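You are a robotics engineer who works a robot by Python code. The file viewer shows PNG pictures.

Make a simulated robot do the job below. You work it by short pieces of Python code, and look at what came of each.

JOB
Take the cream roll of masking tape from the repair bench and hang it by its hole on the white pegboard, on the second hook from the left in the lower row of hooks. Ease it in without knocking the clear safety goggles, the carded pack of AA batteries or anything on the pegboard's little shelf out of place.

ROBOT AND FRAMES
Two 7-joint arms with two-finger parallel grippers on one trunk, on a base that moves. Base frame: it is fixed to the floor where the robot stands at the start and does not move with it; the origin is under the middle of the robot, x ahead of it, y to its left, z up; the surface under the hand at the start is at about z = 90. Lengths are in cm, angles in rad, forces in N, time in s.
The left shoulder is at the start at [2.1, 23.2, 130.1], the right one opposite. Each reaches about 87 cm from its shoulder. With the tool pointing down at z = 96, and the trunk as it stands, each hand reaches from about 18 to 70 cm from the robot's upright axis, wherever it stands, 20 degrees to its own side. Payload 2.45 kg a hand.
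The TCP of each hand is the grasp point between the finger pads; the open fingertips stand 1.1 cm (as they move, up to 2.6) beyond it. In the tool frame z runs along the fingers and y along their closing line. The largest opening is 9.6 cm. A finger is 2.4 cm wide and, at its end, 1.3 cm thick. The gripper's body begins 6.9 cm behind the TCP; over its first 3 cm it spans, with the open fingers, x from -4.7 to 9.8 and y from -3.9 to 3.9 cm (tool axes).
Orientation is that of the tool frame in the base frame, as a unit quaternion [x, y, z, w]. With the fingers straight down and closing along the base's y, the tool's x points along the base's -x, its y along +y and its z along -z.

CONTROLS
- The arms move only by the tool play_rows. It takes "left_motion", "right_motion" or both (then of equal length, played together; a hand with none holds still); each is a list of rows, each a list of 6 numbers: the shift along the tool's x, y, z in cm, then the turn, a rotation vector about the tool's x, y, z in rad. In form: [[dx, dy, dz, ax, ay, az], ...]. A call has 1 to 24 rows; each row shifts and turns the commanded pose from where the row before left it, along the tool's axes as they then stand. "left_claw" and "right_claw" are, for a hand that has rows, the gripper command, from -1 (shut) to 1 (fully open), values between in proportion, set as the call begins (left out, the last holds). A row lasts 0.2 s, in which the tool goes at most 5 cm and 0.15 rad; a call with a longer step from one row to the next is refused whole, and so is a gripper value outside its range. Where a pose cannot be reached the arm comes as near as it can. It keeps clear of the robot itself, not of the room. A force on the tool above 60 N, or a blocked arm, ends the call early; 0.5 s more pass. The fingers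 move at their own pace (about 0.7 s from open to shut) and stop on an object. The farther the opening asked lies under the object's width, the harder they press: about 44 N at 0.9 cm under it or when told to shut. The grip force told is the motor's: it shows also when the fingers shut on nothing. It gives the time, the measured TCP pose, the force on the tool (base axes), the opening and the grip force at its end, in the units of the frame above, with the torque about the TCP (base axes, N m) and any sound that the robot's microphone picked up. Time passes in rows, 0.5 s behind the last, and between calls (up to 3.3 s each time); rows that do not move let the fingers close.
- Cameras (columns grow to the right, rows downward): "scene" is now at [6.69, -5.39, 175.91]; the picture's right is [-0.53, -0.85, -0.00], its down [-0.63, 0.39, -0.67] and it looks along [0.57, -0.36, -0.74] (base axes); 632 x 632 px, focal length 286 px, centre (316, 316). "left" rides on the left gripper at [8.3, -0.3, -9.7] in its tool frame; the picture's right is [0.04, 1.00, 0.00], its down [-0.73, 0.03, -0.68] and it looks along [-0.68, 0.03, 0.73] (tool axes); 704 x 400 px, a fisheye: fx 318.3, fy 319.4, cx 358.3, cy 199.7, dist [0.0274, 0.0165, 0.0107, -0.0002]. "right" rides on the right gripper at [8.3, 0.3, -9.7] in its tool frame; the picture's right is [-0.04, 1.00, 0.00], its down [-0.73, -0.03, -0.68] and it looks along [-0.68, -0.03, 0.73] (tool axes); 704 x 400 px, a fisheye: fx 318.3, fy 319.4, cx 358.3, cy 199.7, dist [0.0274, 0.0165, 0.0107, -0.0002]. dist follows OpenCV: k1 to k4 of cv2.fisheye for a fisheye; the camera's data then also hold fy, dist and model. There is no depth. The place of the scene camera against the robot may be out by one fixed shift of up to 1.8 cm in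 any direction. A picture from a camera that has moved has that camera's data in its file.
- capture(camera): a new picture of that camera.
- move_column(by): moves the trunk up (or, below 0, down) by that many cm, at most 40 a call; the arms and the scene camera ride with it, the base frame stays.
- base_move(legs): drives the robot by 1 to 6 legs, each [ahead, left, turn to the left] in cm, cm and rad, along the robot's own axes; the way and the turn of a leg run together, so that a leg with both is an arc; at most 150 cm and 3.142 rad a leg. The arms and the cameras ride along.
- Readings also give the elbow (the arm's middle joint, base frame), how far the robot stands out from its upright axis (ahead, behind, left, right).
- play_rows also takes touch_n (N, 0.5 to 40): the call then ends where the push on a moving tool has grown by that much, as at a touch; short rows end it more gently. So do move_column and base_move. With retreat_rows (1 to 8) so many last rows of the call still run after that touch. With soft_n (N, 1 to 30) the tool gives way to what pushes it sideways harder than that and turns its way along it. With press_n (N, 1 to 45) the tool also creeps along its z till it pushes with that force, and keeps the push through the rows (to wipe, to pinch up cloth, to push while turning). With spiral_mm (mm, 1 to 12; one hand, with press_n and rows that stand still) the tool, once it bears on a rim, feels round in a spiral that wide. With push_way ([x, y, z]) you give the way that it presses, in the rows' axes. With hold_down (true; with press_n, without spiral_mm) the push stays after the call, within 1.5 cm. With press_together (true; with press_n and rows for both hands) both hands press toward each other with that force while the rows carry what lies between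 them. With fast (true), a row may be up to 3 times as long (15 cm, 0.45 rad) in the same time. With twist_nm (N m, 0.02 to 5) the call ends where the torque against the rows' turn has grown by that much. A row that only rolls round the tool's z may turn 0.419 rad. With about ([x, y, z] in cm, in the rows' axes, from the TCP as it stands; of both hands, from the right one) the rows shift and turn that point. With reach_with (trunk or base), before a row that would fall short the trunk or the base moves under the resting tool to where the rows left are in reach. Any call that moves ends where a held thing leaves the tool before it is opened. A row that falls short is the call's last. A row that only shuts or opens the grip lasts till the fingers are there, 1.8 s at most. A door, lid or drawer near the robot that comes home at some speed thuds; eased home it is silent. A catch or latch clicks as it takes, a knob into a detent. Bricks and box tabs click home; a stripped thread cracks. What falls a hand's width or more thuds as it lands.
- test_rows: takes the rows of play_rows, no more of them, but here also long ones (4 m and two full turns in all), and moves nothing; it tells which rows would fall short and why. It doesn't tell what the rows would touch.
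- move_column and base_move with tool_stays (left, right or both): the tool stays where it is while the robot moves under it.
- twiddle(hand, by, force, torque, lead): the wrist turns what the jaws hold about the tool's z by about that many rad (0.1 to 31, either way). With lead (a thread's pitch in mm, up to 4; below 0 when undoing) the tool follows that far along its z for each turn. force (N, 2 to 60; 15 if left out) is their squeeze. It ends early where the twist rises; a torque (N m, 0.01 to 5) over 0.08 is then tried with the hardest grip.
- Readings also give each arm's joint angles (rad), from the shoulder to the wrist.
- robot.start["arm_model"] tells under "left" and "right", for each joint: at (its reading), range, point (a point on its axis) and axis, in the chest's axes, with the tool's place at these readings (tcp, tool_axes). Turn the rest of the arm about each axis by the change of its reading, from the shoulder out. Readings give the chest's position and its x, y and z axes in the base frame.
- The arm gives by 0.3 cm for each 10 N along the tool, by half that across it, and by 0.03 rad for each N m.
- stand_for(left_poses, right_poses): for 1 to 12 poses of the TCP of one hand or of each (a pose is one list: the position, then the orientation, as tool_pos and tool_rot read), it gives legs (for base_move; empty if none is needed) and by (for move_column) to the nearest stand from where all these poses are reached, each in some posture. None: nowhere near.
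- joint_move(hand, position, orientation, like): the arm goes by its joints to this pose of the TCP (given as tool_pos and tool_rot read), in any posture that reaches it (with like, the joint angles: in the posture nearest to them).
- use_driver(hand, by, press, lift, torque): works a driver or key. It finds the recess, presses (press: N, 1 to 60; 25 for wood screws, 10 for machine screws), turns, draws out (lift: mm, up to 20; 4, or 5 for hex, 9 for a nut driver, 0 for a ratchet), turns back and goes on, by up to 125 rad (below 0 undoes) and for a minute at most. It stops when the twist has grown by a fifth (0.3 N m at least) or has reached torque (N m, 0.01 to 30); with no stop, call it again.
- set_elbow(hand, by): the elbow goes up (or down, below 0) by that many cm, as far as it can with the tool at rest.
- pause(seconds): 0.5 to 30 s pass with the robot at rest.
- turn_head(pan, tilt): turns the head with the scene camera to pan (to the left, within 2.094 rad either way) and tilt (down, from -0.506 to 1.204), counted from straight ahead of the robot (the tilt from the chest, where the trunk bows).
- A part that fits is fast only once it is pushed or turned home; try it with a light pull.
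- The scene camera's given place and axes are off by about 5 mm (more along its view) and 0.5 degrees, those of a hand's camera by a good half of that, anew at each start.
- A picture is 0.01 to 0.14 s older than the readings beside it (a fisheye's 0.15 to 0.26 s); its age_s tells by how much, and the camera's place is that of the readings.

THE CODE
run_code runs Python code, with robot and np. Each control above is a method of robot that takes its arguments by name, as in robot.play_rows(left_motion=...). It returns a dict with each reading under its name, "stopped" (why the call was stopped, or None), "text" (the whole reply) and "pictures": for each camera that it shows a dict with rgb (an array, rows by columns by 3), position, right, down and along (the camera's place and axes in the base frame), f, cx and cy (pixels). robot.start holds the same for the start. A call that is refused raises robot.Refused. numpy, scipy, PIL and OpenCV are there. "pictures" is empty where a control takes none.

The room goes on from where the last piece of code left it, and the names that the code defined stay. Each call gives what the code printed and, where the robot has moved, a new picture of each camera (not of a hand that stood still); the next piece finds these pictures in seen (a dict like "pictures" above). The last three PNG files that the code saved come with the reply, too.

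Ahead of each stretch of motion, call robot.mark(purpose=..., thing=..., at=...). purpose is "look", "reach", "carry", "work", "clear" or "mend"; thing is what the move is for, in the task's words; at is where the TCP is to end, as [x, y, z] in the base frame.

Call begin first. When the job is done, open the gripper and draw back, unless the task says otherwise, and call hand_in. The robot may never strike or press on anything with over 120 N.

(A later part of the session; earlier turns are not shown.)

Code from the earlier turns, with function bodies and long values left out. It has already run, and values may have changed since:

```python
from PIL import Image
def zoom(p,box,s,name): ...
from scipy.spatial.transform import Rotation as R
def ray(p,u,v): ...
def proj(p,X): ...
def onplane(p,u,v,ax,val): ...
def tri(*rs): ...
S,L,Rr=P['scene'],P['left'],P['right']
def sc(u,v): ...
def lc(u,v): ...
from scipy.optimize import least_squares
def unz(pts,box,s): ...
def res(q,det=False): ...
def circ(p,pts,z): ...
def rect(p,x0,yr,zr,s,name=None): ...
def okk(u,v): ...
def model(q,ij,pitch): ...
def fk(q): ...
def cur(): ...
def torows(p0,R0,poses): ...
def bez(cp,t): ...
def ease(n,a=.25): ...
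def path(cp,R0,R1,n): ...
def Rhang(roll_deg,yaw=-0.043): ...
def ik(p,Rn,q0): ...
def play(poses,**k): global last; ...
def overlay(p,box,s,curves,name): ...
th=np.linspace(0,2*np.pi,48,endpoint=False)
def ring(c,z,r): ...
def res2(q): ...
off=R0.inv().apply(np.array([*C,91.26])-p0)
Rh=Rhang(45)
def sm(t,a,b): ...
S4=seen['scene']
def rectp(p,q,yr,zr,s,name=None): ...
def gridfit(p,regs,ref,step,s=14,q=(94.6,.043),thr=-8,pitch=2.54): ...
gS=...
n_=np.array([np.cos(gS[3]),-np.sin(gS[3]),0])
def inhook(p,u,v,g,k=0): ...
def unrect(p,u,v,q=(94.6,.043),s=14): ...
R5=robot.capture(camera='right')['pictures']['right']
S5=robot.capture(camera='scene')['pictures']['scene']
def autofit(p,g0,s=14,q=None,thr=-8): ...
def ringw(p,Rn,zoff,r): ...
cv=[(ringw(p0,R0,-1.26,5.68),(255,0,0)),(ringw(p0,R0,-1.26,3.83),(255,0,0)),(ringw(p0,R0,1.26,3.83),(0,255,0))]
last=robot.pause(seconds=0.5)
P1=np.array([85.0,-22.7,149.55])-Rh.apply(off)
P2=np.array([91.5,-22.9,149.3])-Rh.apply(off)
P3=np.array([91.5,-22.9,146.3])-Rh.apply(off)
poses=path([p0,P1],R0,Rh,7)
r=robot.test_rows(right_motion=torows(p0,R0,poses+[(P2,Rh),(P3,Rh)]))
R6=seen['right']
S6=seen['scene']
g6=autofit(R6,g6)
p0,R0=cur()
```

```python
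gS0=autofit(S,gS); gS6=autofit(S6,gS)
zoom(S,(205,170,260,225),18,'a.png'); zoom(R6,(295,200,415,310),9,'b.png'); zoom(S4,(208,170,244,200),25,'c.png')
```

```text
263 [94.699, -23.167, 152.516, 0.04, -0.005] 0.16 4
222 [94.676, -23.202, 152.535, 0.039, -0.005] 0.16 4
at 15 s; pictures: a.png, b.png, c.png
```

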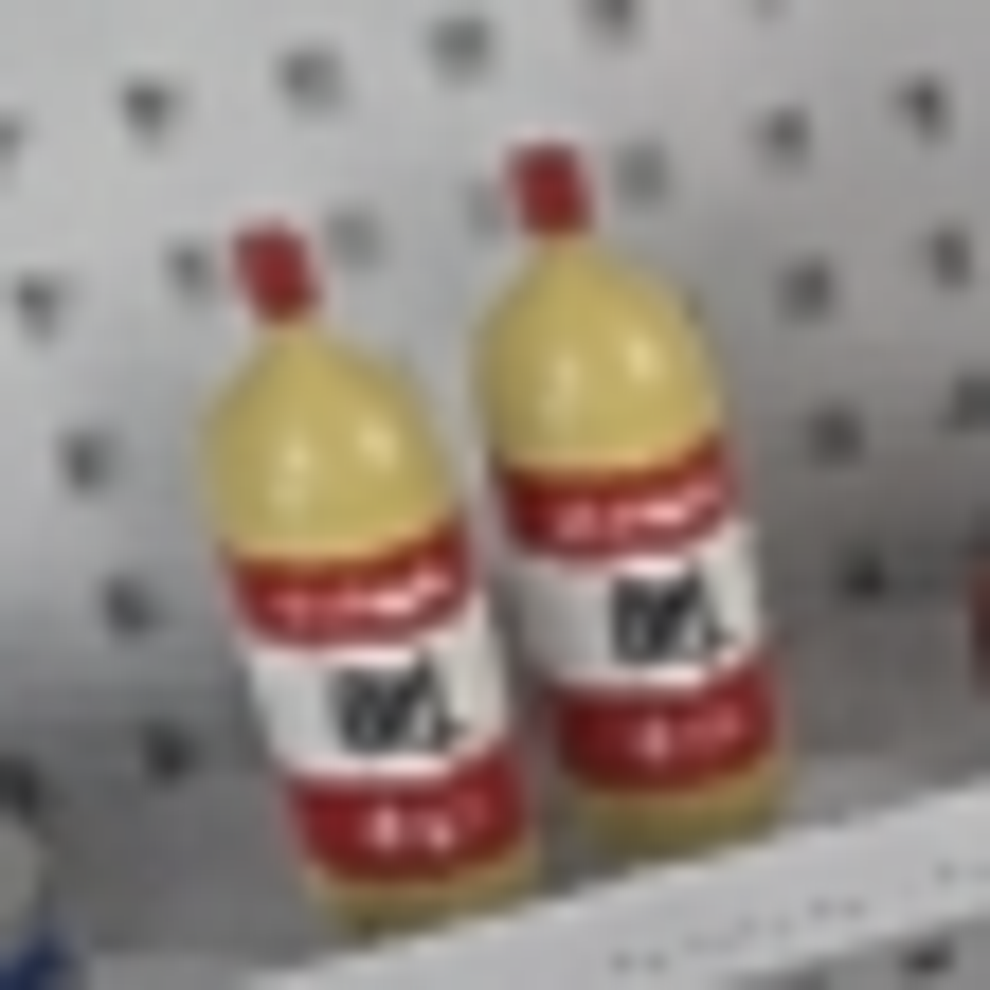

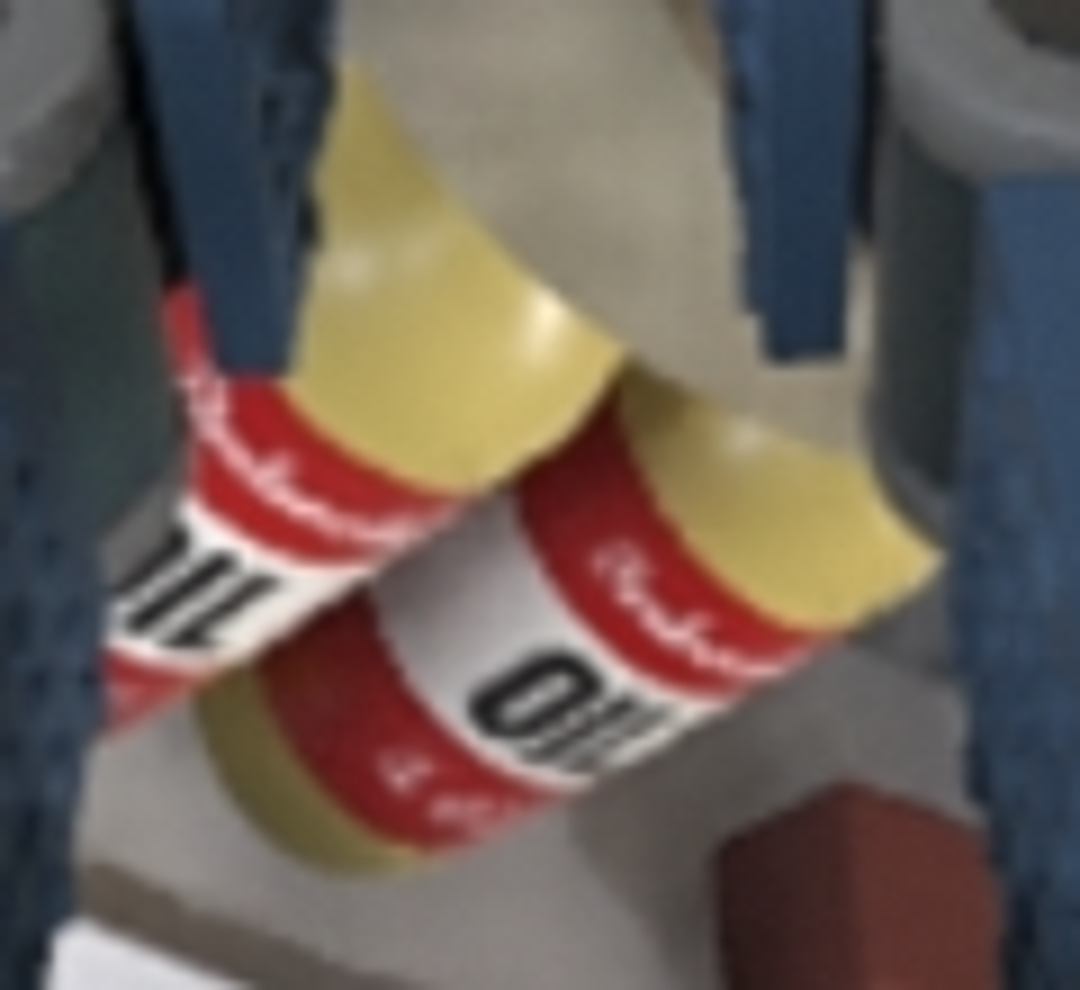

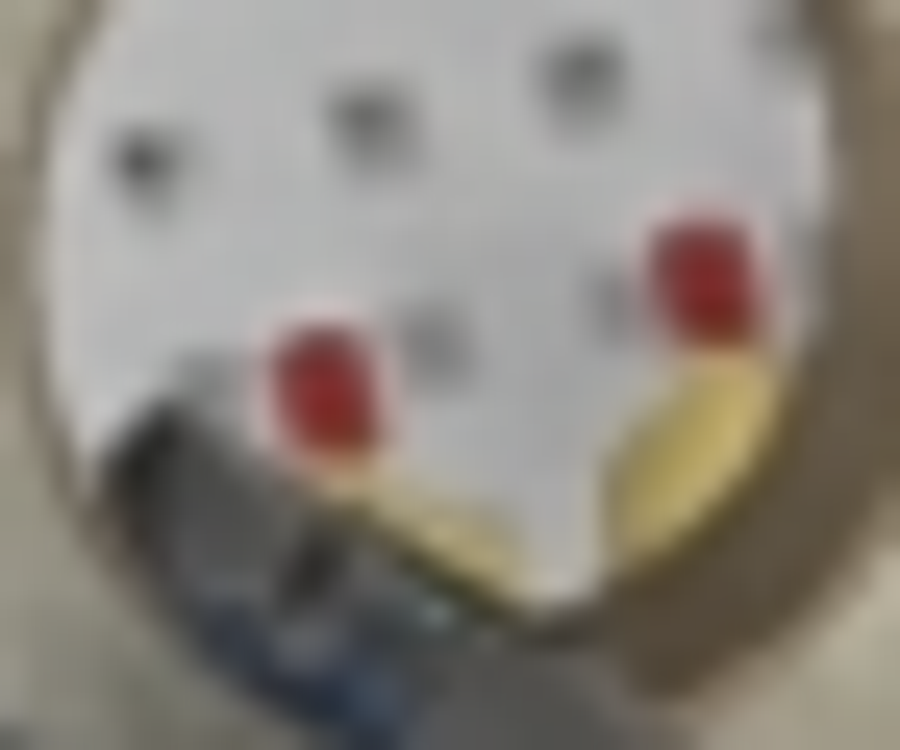

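```python
def align(p,g,gref):
    def fr(g):
        e=np.array([np.sin(g[3]),np.cos(g[3]),g[4]]); f=np.array([0,-g[4],1.]); n=np.cross(e,f); return R.from_matrix(np.c_[n,e,f])
    D=fr(gref)*fr(g).inv(); q=dict(p)
    q['position']=gref[:3]+D.apply(p['position']-g[:3])
    for k in ('right','down','along'): q[k]=D.apply(np.array(p[k],float))
    return q
Sa=align(S,gS0,g6); S6a=align(S6,gS6,g6)
def cyl(obs,q0):
    def f(q):
        out=[]
        for p,pts,sg in obs:
            for u,v in pts:
                o,d=ray(p,u,v); d2=d[:2]/np.linalg.norm(d[:2]); w=q[:2]-o[:2]
                out.append(d2[0]*w[1]-d2[1]*w[0]-sg*q[2])
        return out
    s=least_squares(f,q0); return s.x,np.abs(s.fun).max()
bs,br=(205,170),(295,200)
b1=cyl([(Sa,unz([(212,560),(240,650),(300,860)],bs,18),-1),(Sa,unz([(470,520),(498,610),(540,820)],bs,18),1),(R6,unz([(110,738),(250,655),(400,550),(480,495)],br,9),1)],[91,-25,2])
b2=cyl([(Sa,unz([(487,465),(508,550),(558,770)],bs,18),-1),(Sa,unz([(735,435),(758,530),(790,740)],bs,18),1),(R6,unz([(450,852),(580,793),(720,705),(840,635)],br,9),1)],[91,-30,2])
print(b1,b2)
cap1=onplane(Sa,*unz([(268,238)],bs,18)[0],0,b1[0][0]); cap2=onplane(Sa,*unz([(543,157)],bs,18)[0],0,b2[0][0]); print('cap tops',cap1,cap2)
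print('label pt check',tri(ray(Sa,*unz([(465,740)],bs,18)[0]),ray(R6,*unz([(225,640)],br,9)[0])))
print('bend',tri(ray(S6a,*unz([(456,447)],(160,110),9)[0]),ray(R6,*unz([(335,412)],(420,70),10)[0])))
print('hang clearance to cap1',np.hypot(-22.75-(cap1[1]+.6),146.5-cap1[2])-5.68)
q=np.array(last['right_joint angles']); CP=np.array(last['chest position']); CA=np.array(last['chest axes'])
p0,R0=cur()
for xc in (92,93,93.5,94):
    ps=[(np.array([xc,-22.85,z])-Rh.apply(off),Rh) for z in (149.5,148.3,146.3)]
    print(xc,[ik(p,Rn,q) for p,Rn in ps][1],robot.test_rows(right_motion=torows(p0,R0,ps))['text'])
```

```text
(array([ 89.96, -25.32,   2.02]), np.float64(0.07059648116267381)) (array([ 90.53, -30.1 ,   2.  ]), np.float64(0.07105643256004024))
cap tops [ 89.96 -25.29 141.69] [ 90.53 -29.95 141.68]
label pt check (array([ 88.14, -26.06, 134.24]), [0.1, 0.1])
bend (array([ 88.32, -22.56, 150.36]), [0.02, 0.02])
hang clearance to cap1 -0.49059522933552113
92 (array([ 1.67,  0.24, -1.15,  0.71, -2.84,  0.59,  0.11]), np.float64(0.008393481312452877)) every row is in reach
93 (array([ 1.69,  0.19, -1.15,  0.59, -2.81,  0.53,  0.07]), np.float64(0.013779395304084119)) every row is in reach
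93.5 (array([ 1.71,  0.15, -1.14,  0.51, -2.79,  0.49,  0.04]), np.float64(0.019565273865424615)) every row is in reach
94 (array([ 1.72,  0.1 , -1.13,  0.4 , -2.76,  0.43, -0.01]), np.float64(0.03427551238908677)) every row is in reach
at 15 s; pictures: scene
```

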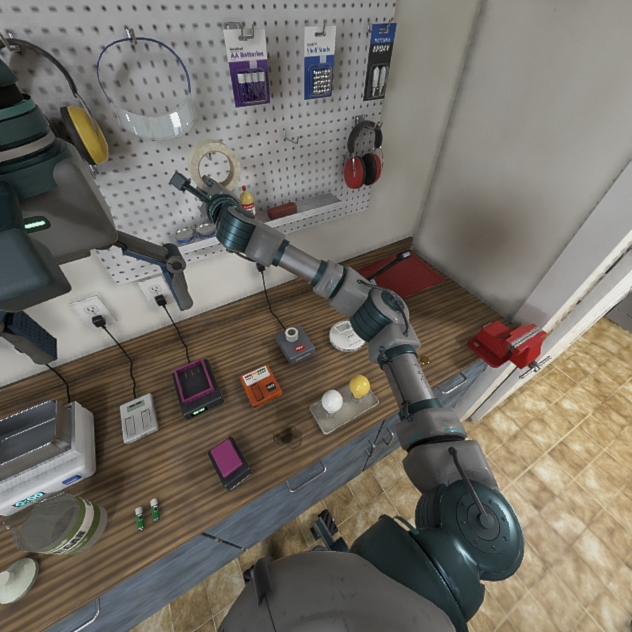

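```python
p0,R0=cur(); c0=p0+R0.apply(off)
from scipy.interpolate import PchipInterpolator
W=np.array([c0,[87.5,-22.7,149.55],[89.6,-22.7,149.45],[91.5,-22.72,148.9],[92.8,-22.76,148.3],[93.3,-22.78,147.7],[93.35,-22.78,147.1]])
sl_=np.r_[0,np.cumsum(np.linalg.norm(np.diff(W,axis=0),axis=1))]; f=PchipInterpolator(sl_/sl_[-1],W)
poses=[(f(t)-Rh.apply(off),Rh) for t in ease(22,.15)]
r=robot.test_rows(right_motion=torows(p0,R0,poses)); print(r['text'])
if r['text'].startswith('every row'):
    robot.mark(purpose='carry',thing='cream roll of masking tape',at=[91.7,-19.4,143.2])
    play(poses,touch_n=4)
    p0,R0=cur(); print(p0+R0.apply(off),R0.apply([0,0,1]))
```

```text
every row is in reach
max step 0.52 0.008
time: 20.6
left_tool_pos: [36.86, 0.58, 157.08]
left_tool_rot: [0.001, 1.0, 0.001, -0.001]
left_force: [0.4, 0.5, 0.0]
left_ft_torque: [-0.03, -0.02, 0.04]
left_finger_gap: 9.61
left_finger_force: 0.0
left_joint angles: [2.798, 0.086, -1.946, 1.056, -0.394, 2.0, -2.142]
left_elbow: [20.59, 23.21, 162.38]
right_tool_pos: [91.72, -19.58, 143.85]
right_tool_rot: [0.658, 0.255, 0.647, 0.288]
right_force: [-0.2, -0.4, -1.7]
right_ft_torque: [0.02, 0.03, 0.02]
right_finger_gap: 1.72
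right_finger_force: 43.5
right_joint angles: [1.73, 0.218, -1.351, 0.623, -2.772, 0.52, 0.229]
right_elbow: [41.04, -27.49, 136.34]
right joints allow a turn about the tool's z of: [2.967, -3.84]
trunk travel left (down, up): [-47.0, 9.7]
robot x, y, heading: [5.06, -0.25, 0.001]
stands out: [89.0, 29.5, 31.1, 35.1]
chest position: [6.03, -0.19, 130.15]
chest axes: [[1.0, 0.0001, -0.0087], [-0.0001, 1.0, 0.001], [0.0087, -0.001, 1.0]]
head pan, tilt: [-0.562, 0.827]
[ 93.29 -22.96 147.09] [ 1.   -0.05  0.  ]
at 21 s; pictures: scene, right
```

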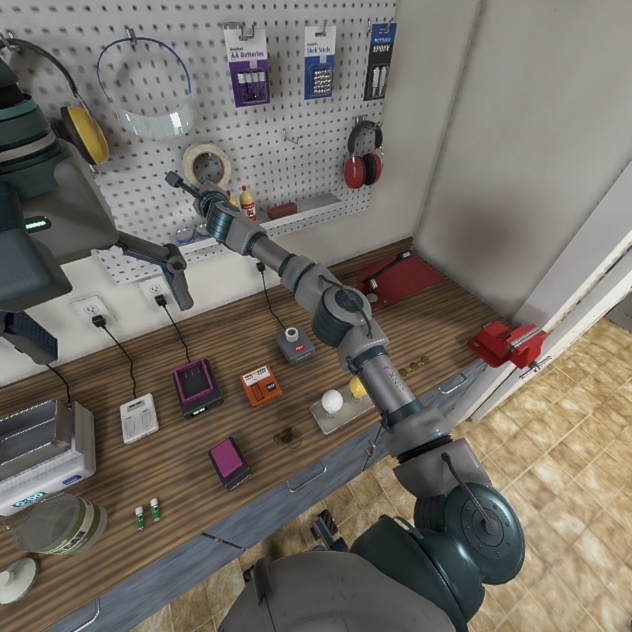

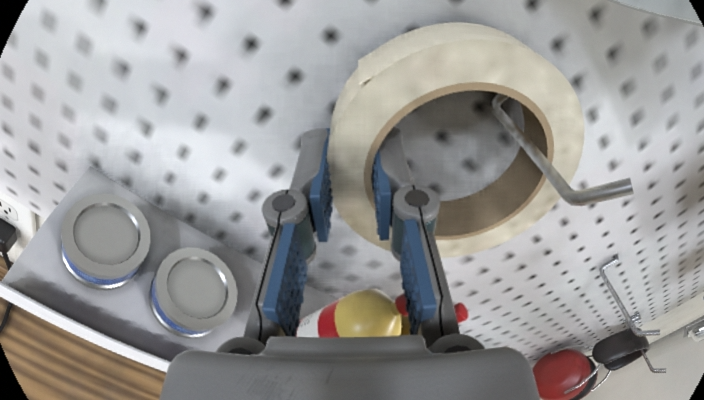

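```python
R7=seen['right']; S7=seen['scene']
bend=tri(ray(R7,574,198),ray(R6,*unz([(335,412)],(420,70),10)[0])); tip=tri(ray(R7,631,187),ray(R6,*unz([(628,272)],(420,70),10)[0])); print(bend,tip)
p0,R0=cur()
hk=np.array([g6[:3]+n_*(-d)+[0,0,z] for d,z in [(0,0),(.42,-.1),(.42,-1.0),(.42,-1.83),(1.4,-1.78),(2.6,-1.7),(3.9,-1.63),(5.7,-1.53),(7.66,-1.42),(8.39,.33)]])
cv=[(ringw(p0,R0,-1.26,3.83),(255,0,0)),(ringw(p0,R0,1.26,3.83),(0,255,0)),(hk,(0,0,255)),(np.array([cap1,cap2]),(0,255,255))]
overlay(R7,(340,50,650,340),3.6,cv,'a.png')
for u,v in [(497,108),(520,138),(545,168)]: print([onplane(R7,u,v,1,y) for y in (-22.6,-22.9)])
print(S7['position'])
```

```text
(array([ 88.12, -22.48, 150.29]), [0.08, 0.08]) (array([ 87.33, -22.46, 151.93]), [0.13, 0.13])
[array([ 94.25, -22.6 , 149.8 ]), array([ 94.64, -22.9 , 149.8 ])]
[array([ 91.81, -22.6 , 149.83]), array([ 92.13, -22.9 , 149.83])]
[array([ 89.85, -22.6 , 149.96]), array([ 90.1 , -22.9 , 149.96])]
[ 12.4   -5.18 176.12]
at 21 s; pictures: a.png
```

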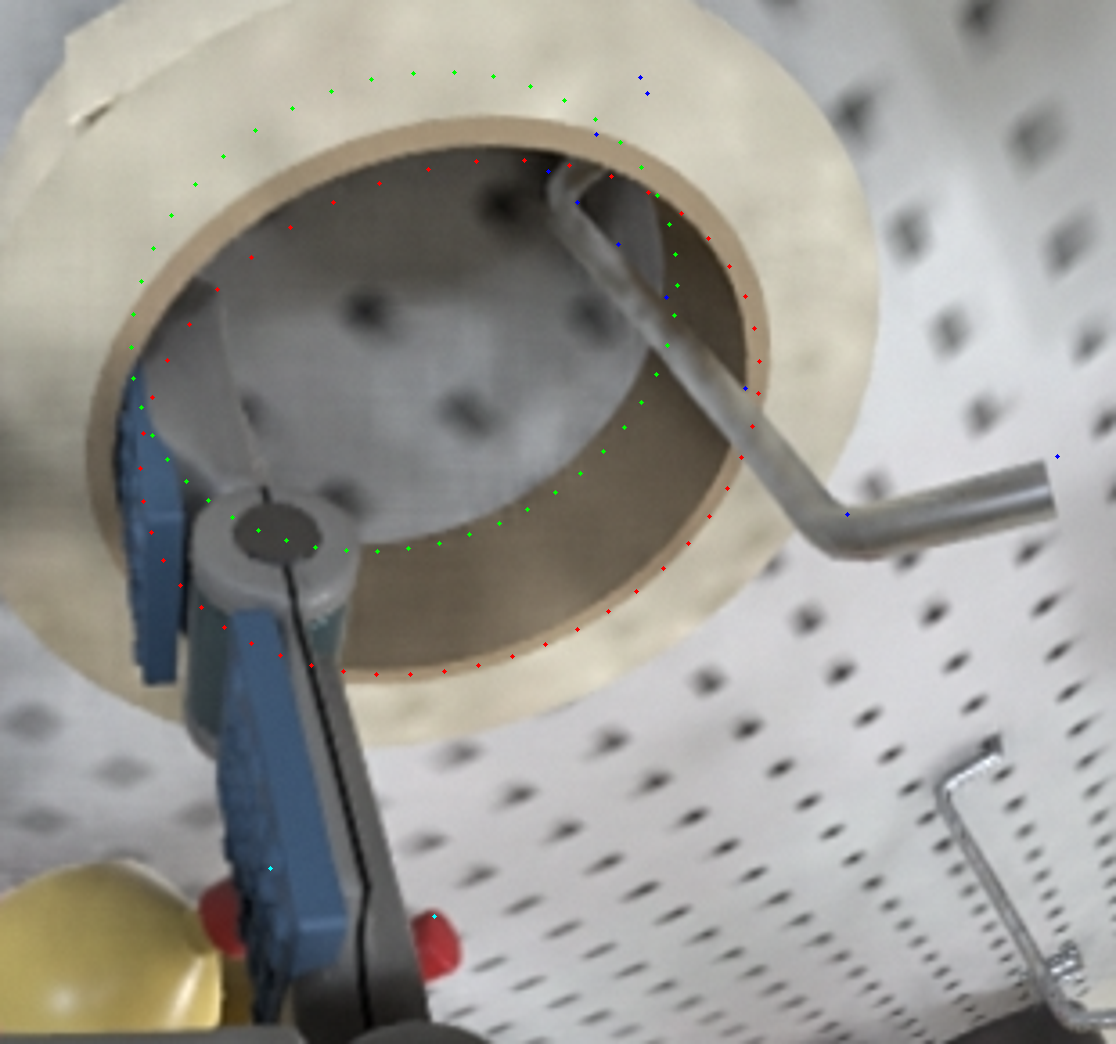

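```python
p0,R0=cur()
dz=np.cumsum([.25,.22,.16,.12,.1,.08,.07])
poses=[(p0+np.array([0,.15*min(1,d/.6),-d]),R0) for d in dz]
play(poses,touch_n=2.5); print(last['stopped'])
p0,R0=cur(); print(p0+R0.apply(off))
```

```text
max step 0.26 0.0
time: 22.1
left_tool_pos: [36.88, 0.58, 157.08]
left_tool_rot: [0.001, 1.0, 0.001, -0.001]
left_force: [-0.1, -0.4, -0.4]
left_ft_torque: [0.01, -0.02, -0.03]
left_finger_gap: 9.61
left_finger_force: 0.1
left_joint angles: [2.798, 0.086, -1.946, 1.054, -0.394, 2.0, -2.143]
left_elbow: [20.59, 23.21, 162.38]
right_tool_pos: [91.86, -19.39, 143.28]
right_tool_rot: [0.658, 0.256, 0.647, 0.287]
right_force: [0.1, 0.2, -1.0]
right_ft_torque: [0.03, 0.03, 0.01]
right_finger_gap: 1.72
right_finger_force: 44.2
right_joint angles: [1.721, 0.215, -1.351, 0.625, -2.789, 0.518, 0.243]
right_elbow: [41.13, -27.55, 135.91]
right joints allow a turn about the tool's z of: [2.793, -4.014]
trunk travel left (down, up): [-47.0, 9.7]
robot x, y, heading: [5.05, -0.25, 0.001]
stands out: [89.1, 29.5, 31.1, 35.0]
chest position: [6.01, -0.19, 130.15]
chest axes: [[1.0, 0.0, -0.0086], [0.0, 1.0, 0.001], [0.0086, -0.001, 1.0]]
head pan, tilt: [-0.562, 0.827]
stopped in row 5 (right hand): the force on the tool changed by as much as was asked; the commanded pose now lies on the row's line, as far along as the tool got
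stopped in row 5 (right hand): the force on the tool changed by as much as was asked; the commanded pose now lies on the row's line, as far along as the tool got
[ 93.44 -22.77 146.51]
at 22 s; pictures: scene, right
```

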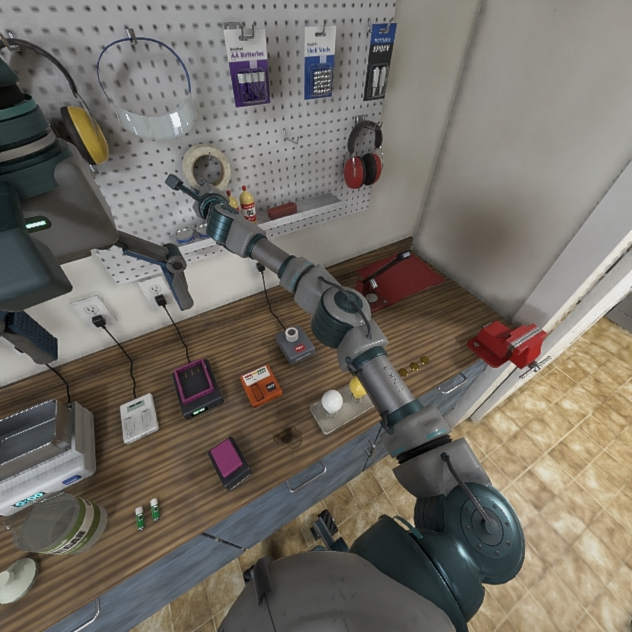

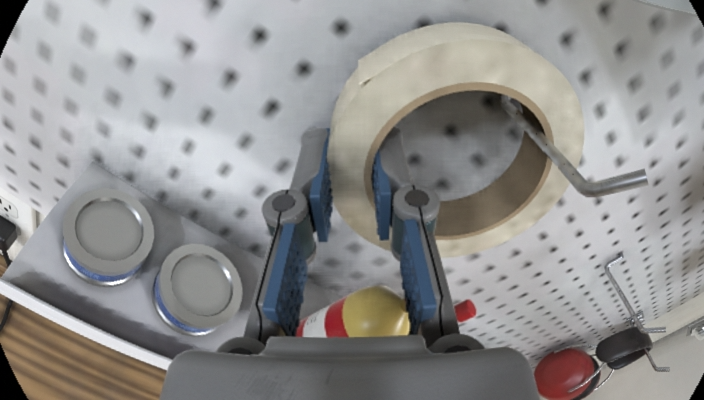

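```python
p0,R0=cur()
Pb=p0-Rh.apply([0,0,17.0])
poses=[(p0,R0),(p0,R0),(p0,R0)]+path([p0,Pb],R0,R0,16)
r=robot.test_rows(right_motion=torows(p0,R0,poses)); print(r['text'])
if r['text'].startswith('every row'):
    robot.mark(purpose='clear',thing='cream roll of masking tape',at=[float(v) for v in Pb])
    last=robot.play_rows(right_motion=[[0]*6],right_claw=-0.2); print(last['right_finger_gap'],last['right_force'],last['stopped'])
    if last['right_finger_gap']>3.2:
        p0,R0=cur(); play([(bez([p0,Pb],t),R0) for t in ease(14,.45)])
```

```text
every row is in reach
3.8 [-0.7, 0.3, -0.4] None
max step 1.86 0.0
time: 26.7
left_tool_pos: [36.87, 0.59, 157.08]
left_tool_rot: [0.001, 1.0, 0.001, -0.001]
left_force: [-0.2, 0.2, -0.1]
left_ft_torque: [0.03, 0.02, 0.01]
left_finger_gap: 9.61
left_finger_force: 0.0
left_joint angles: [2.796, 0.086, -1.946, 1.054, -0.396, 2.0, -2.143]
left_elbow: [20.49, 23.42, 162.01]
right_tool_pos: [74.9, -18.58, 143.16]
right_tool_rot: [0.659, 0.257, 0.646, 0.287]
right_force: [0.2, -0.2, -0.7]
right_ft_torque: [-0.03, 0.03, 0.0]
right_finger_gap: 3.8
right_finger_force: 0.0
right_joint angles: [1.737, 0.675, -1.408, 1.689, -2.861, 1.107, 0.508]
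right_elbow: [35.55, -42.32, 135.26]
right joints allow a turn about the tool's z of: [2.443, -4.363]
trunk travel left (down, up): [-47.0, 9.7]
robot x, y, heading: [5.05, -0.25, 0.001]
stands out: [72.1, 29.5, 31.1, 49.8]
chest position: [6.03, -0.17, 130.01]
chest axes: [[1.0, 0.0, -0.008], [0.0, 1.0, 0.0014], [0.008, -0.0014, 1.0]]
head pan, tilt: [-0.562, 0.827]
at 27 s; pictures: scene, right
```

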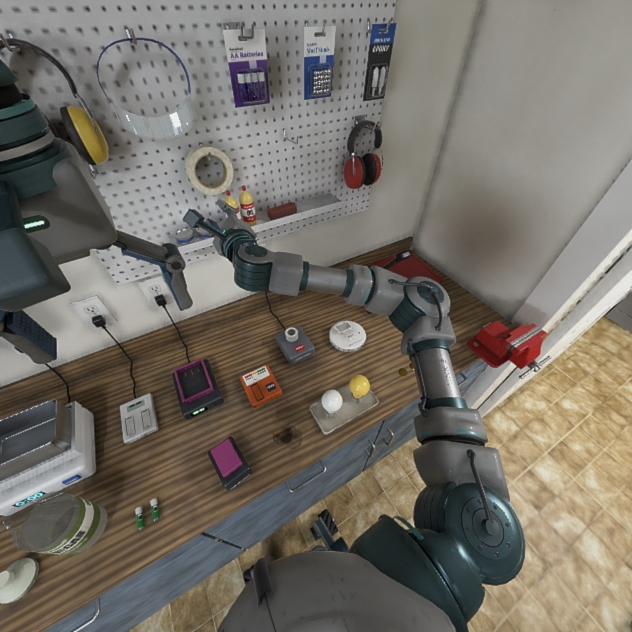

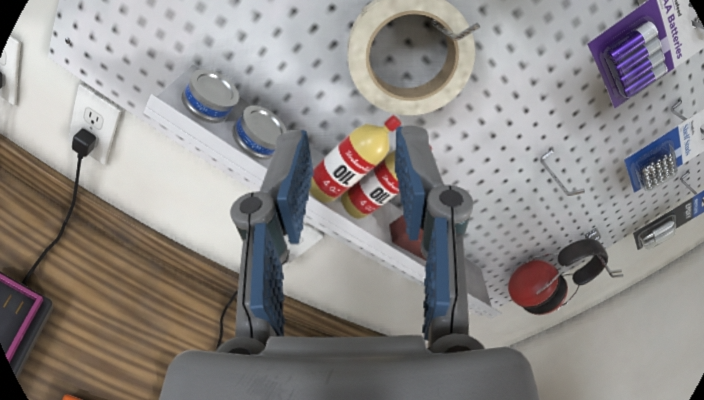

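```python
R8=seen['right']
last=robot.pause(seconds=1.5); print([l for l in last['text'].split('\n') if 'sound' in l or 'heard' in l])
R9=robot.capture(camera='right')['pictures']['right']; S9=robot.capture(camera='scene')['pictures']['scene']
a=rectp(S,(90,.04),(12,-62),(178,122),9); b_=rectp(S9,(90,.04),(12,-62),(178,122),9)
Image.fromarray(np.hstack([a,b_])).save('a.png')
Image.fromarray(np.hstack([R8['rgb'][0:180,310:510],R9['rgb'][0:180,310:510]])).resize((1400,630),Image.BICUBIC).save('b.png')
zoom(S9,(60,110,320,230),5,'c.png')
```

```text
[]
at 28 s; pictures: scene, a.png, b.png, c.png
```

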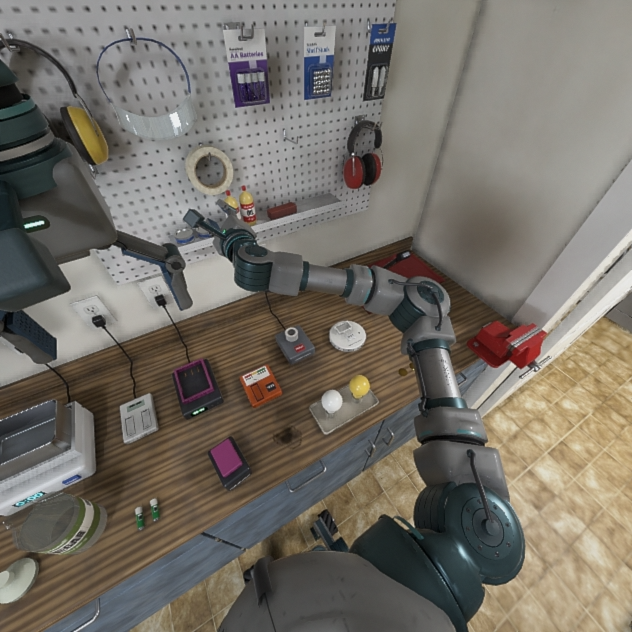

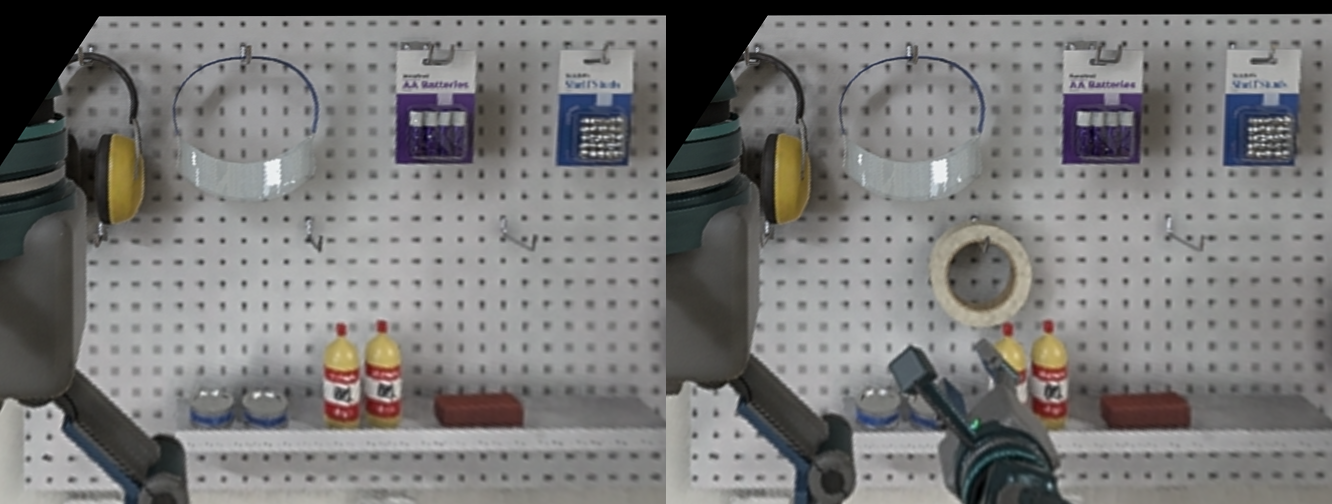

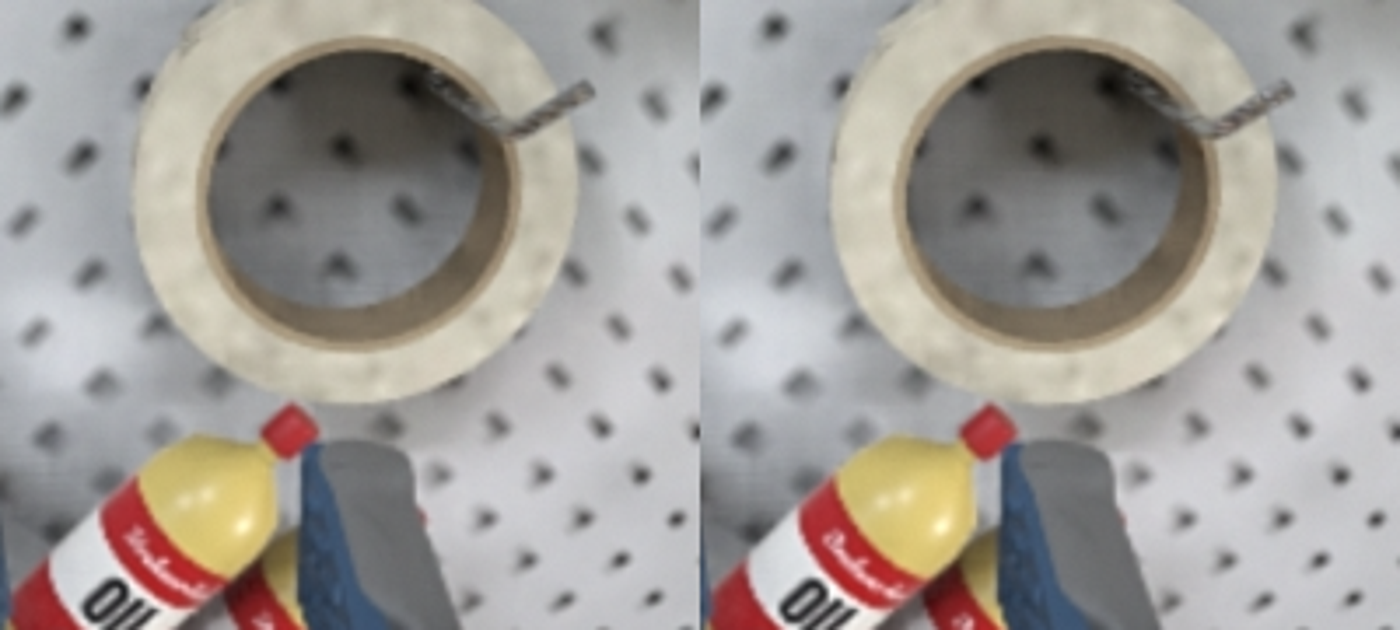

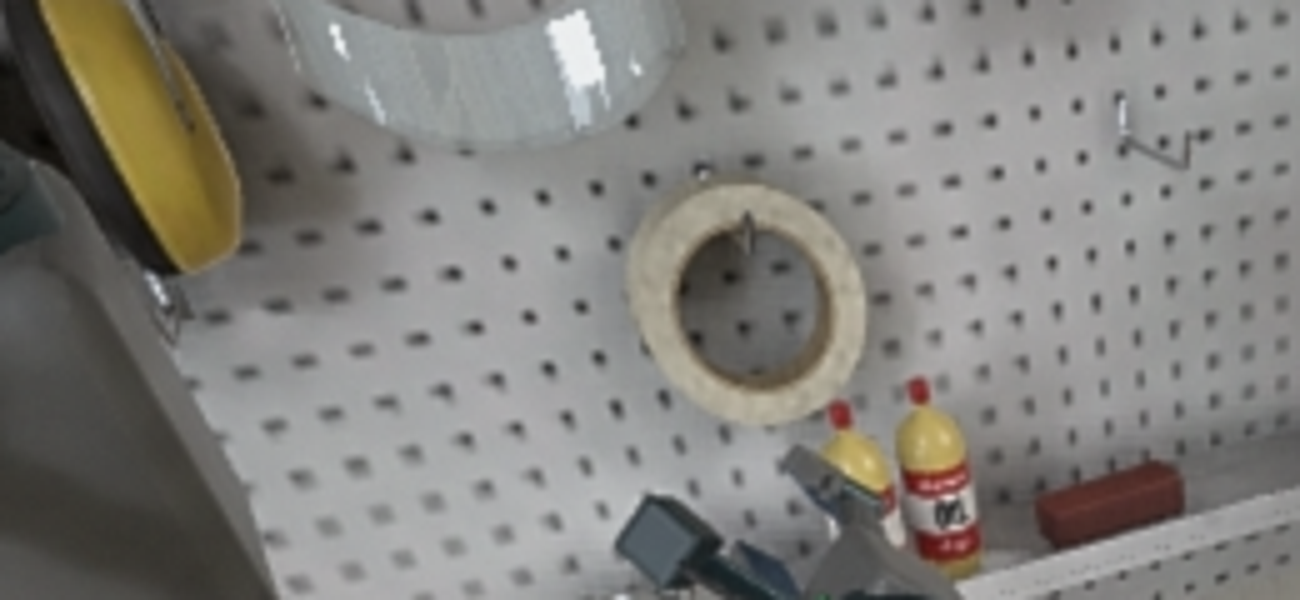

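Request:
hand_in()

```text
Handed in.
```

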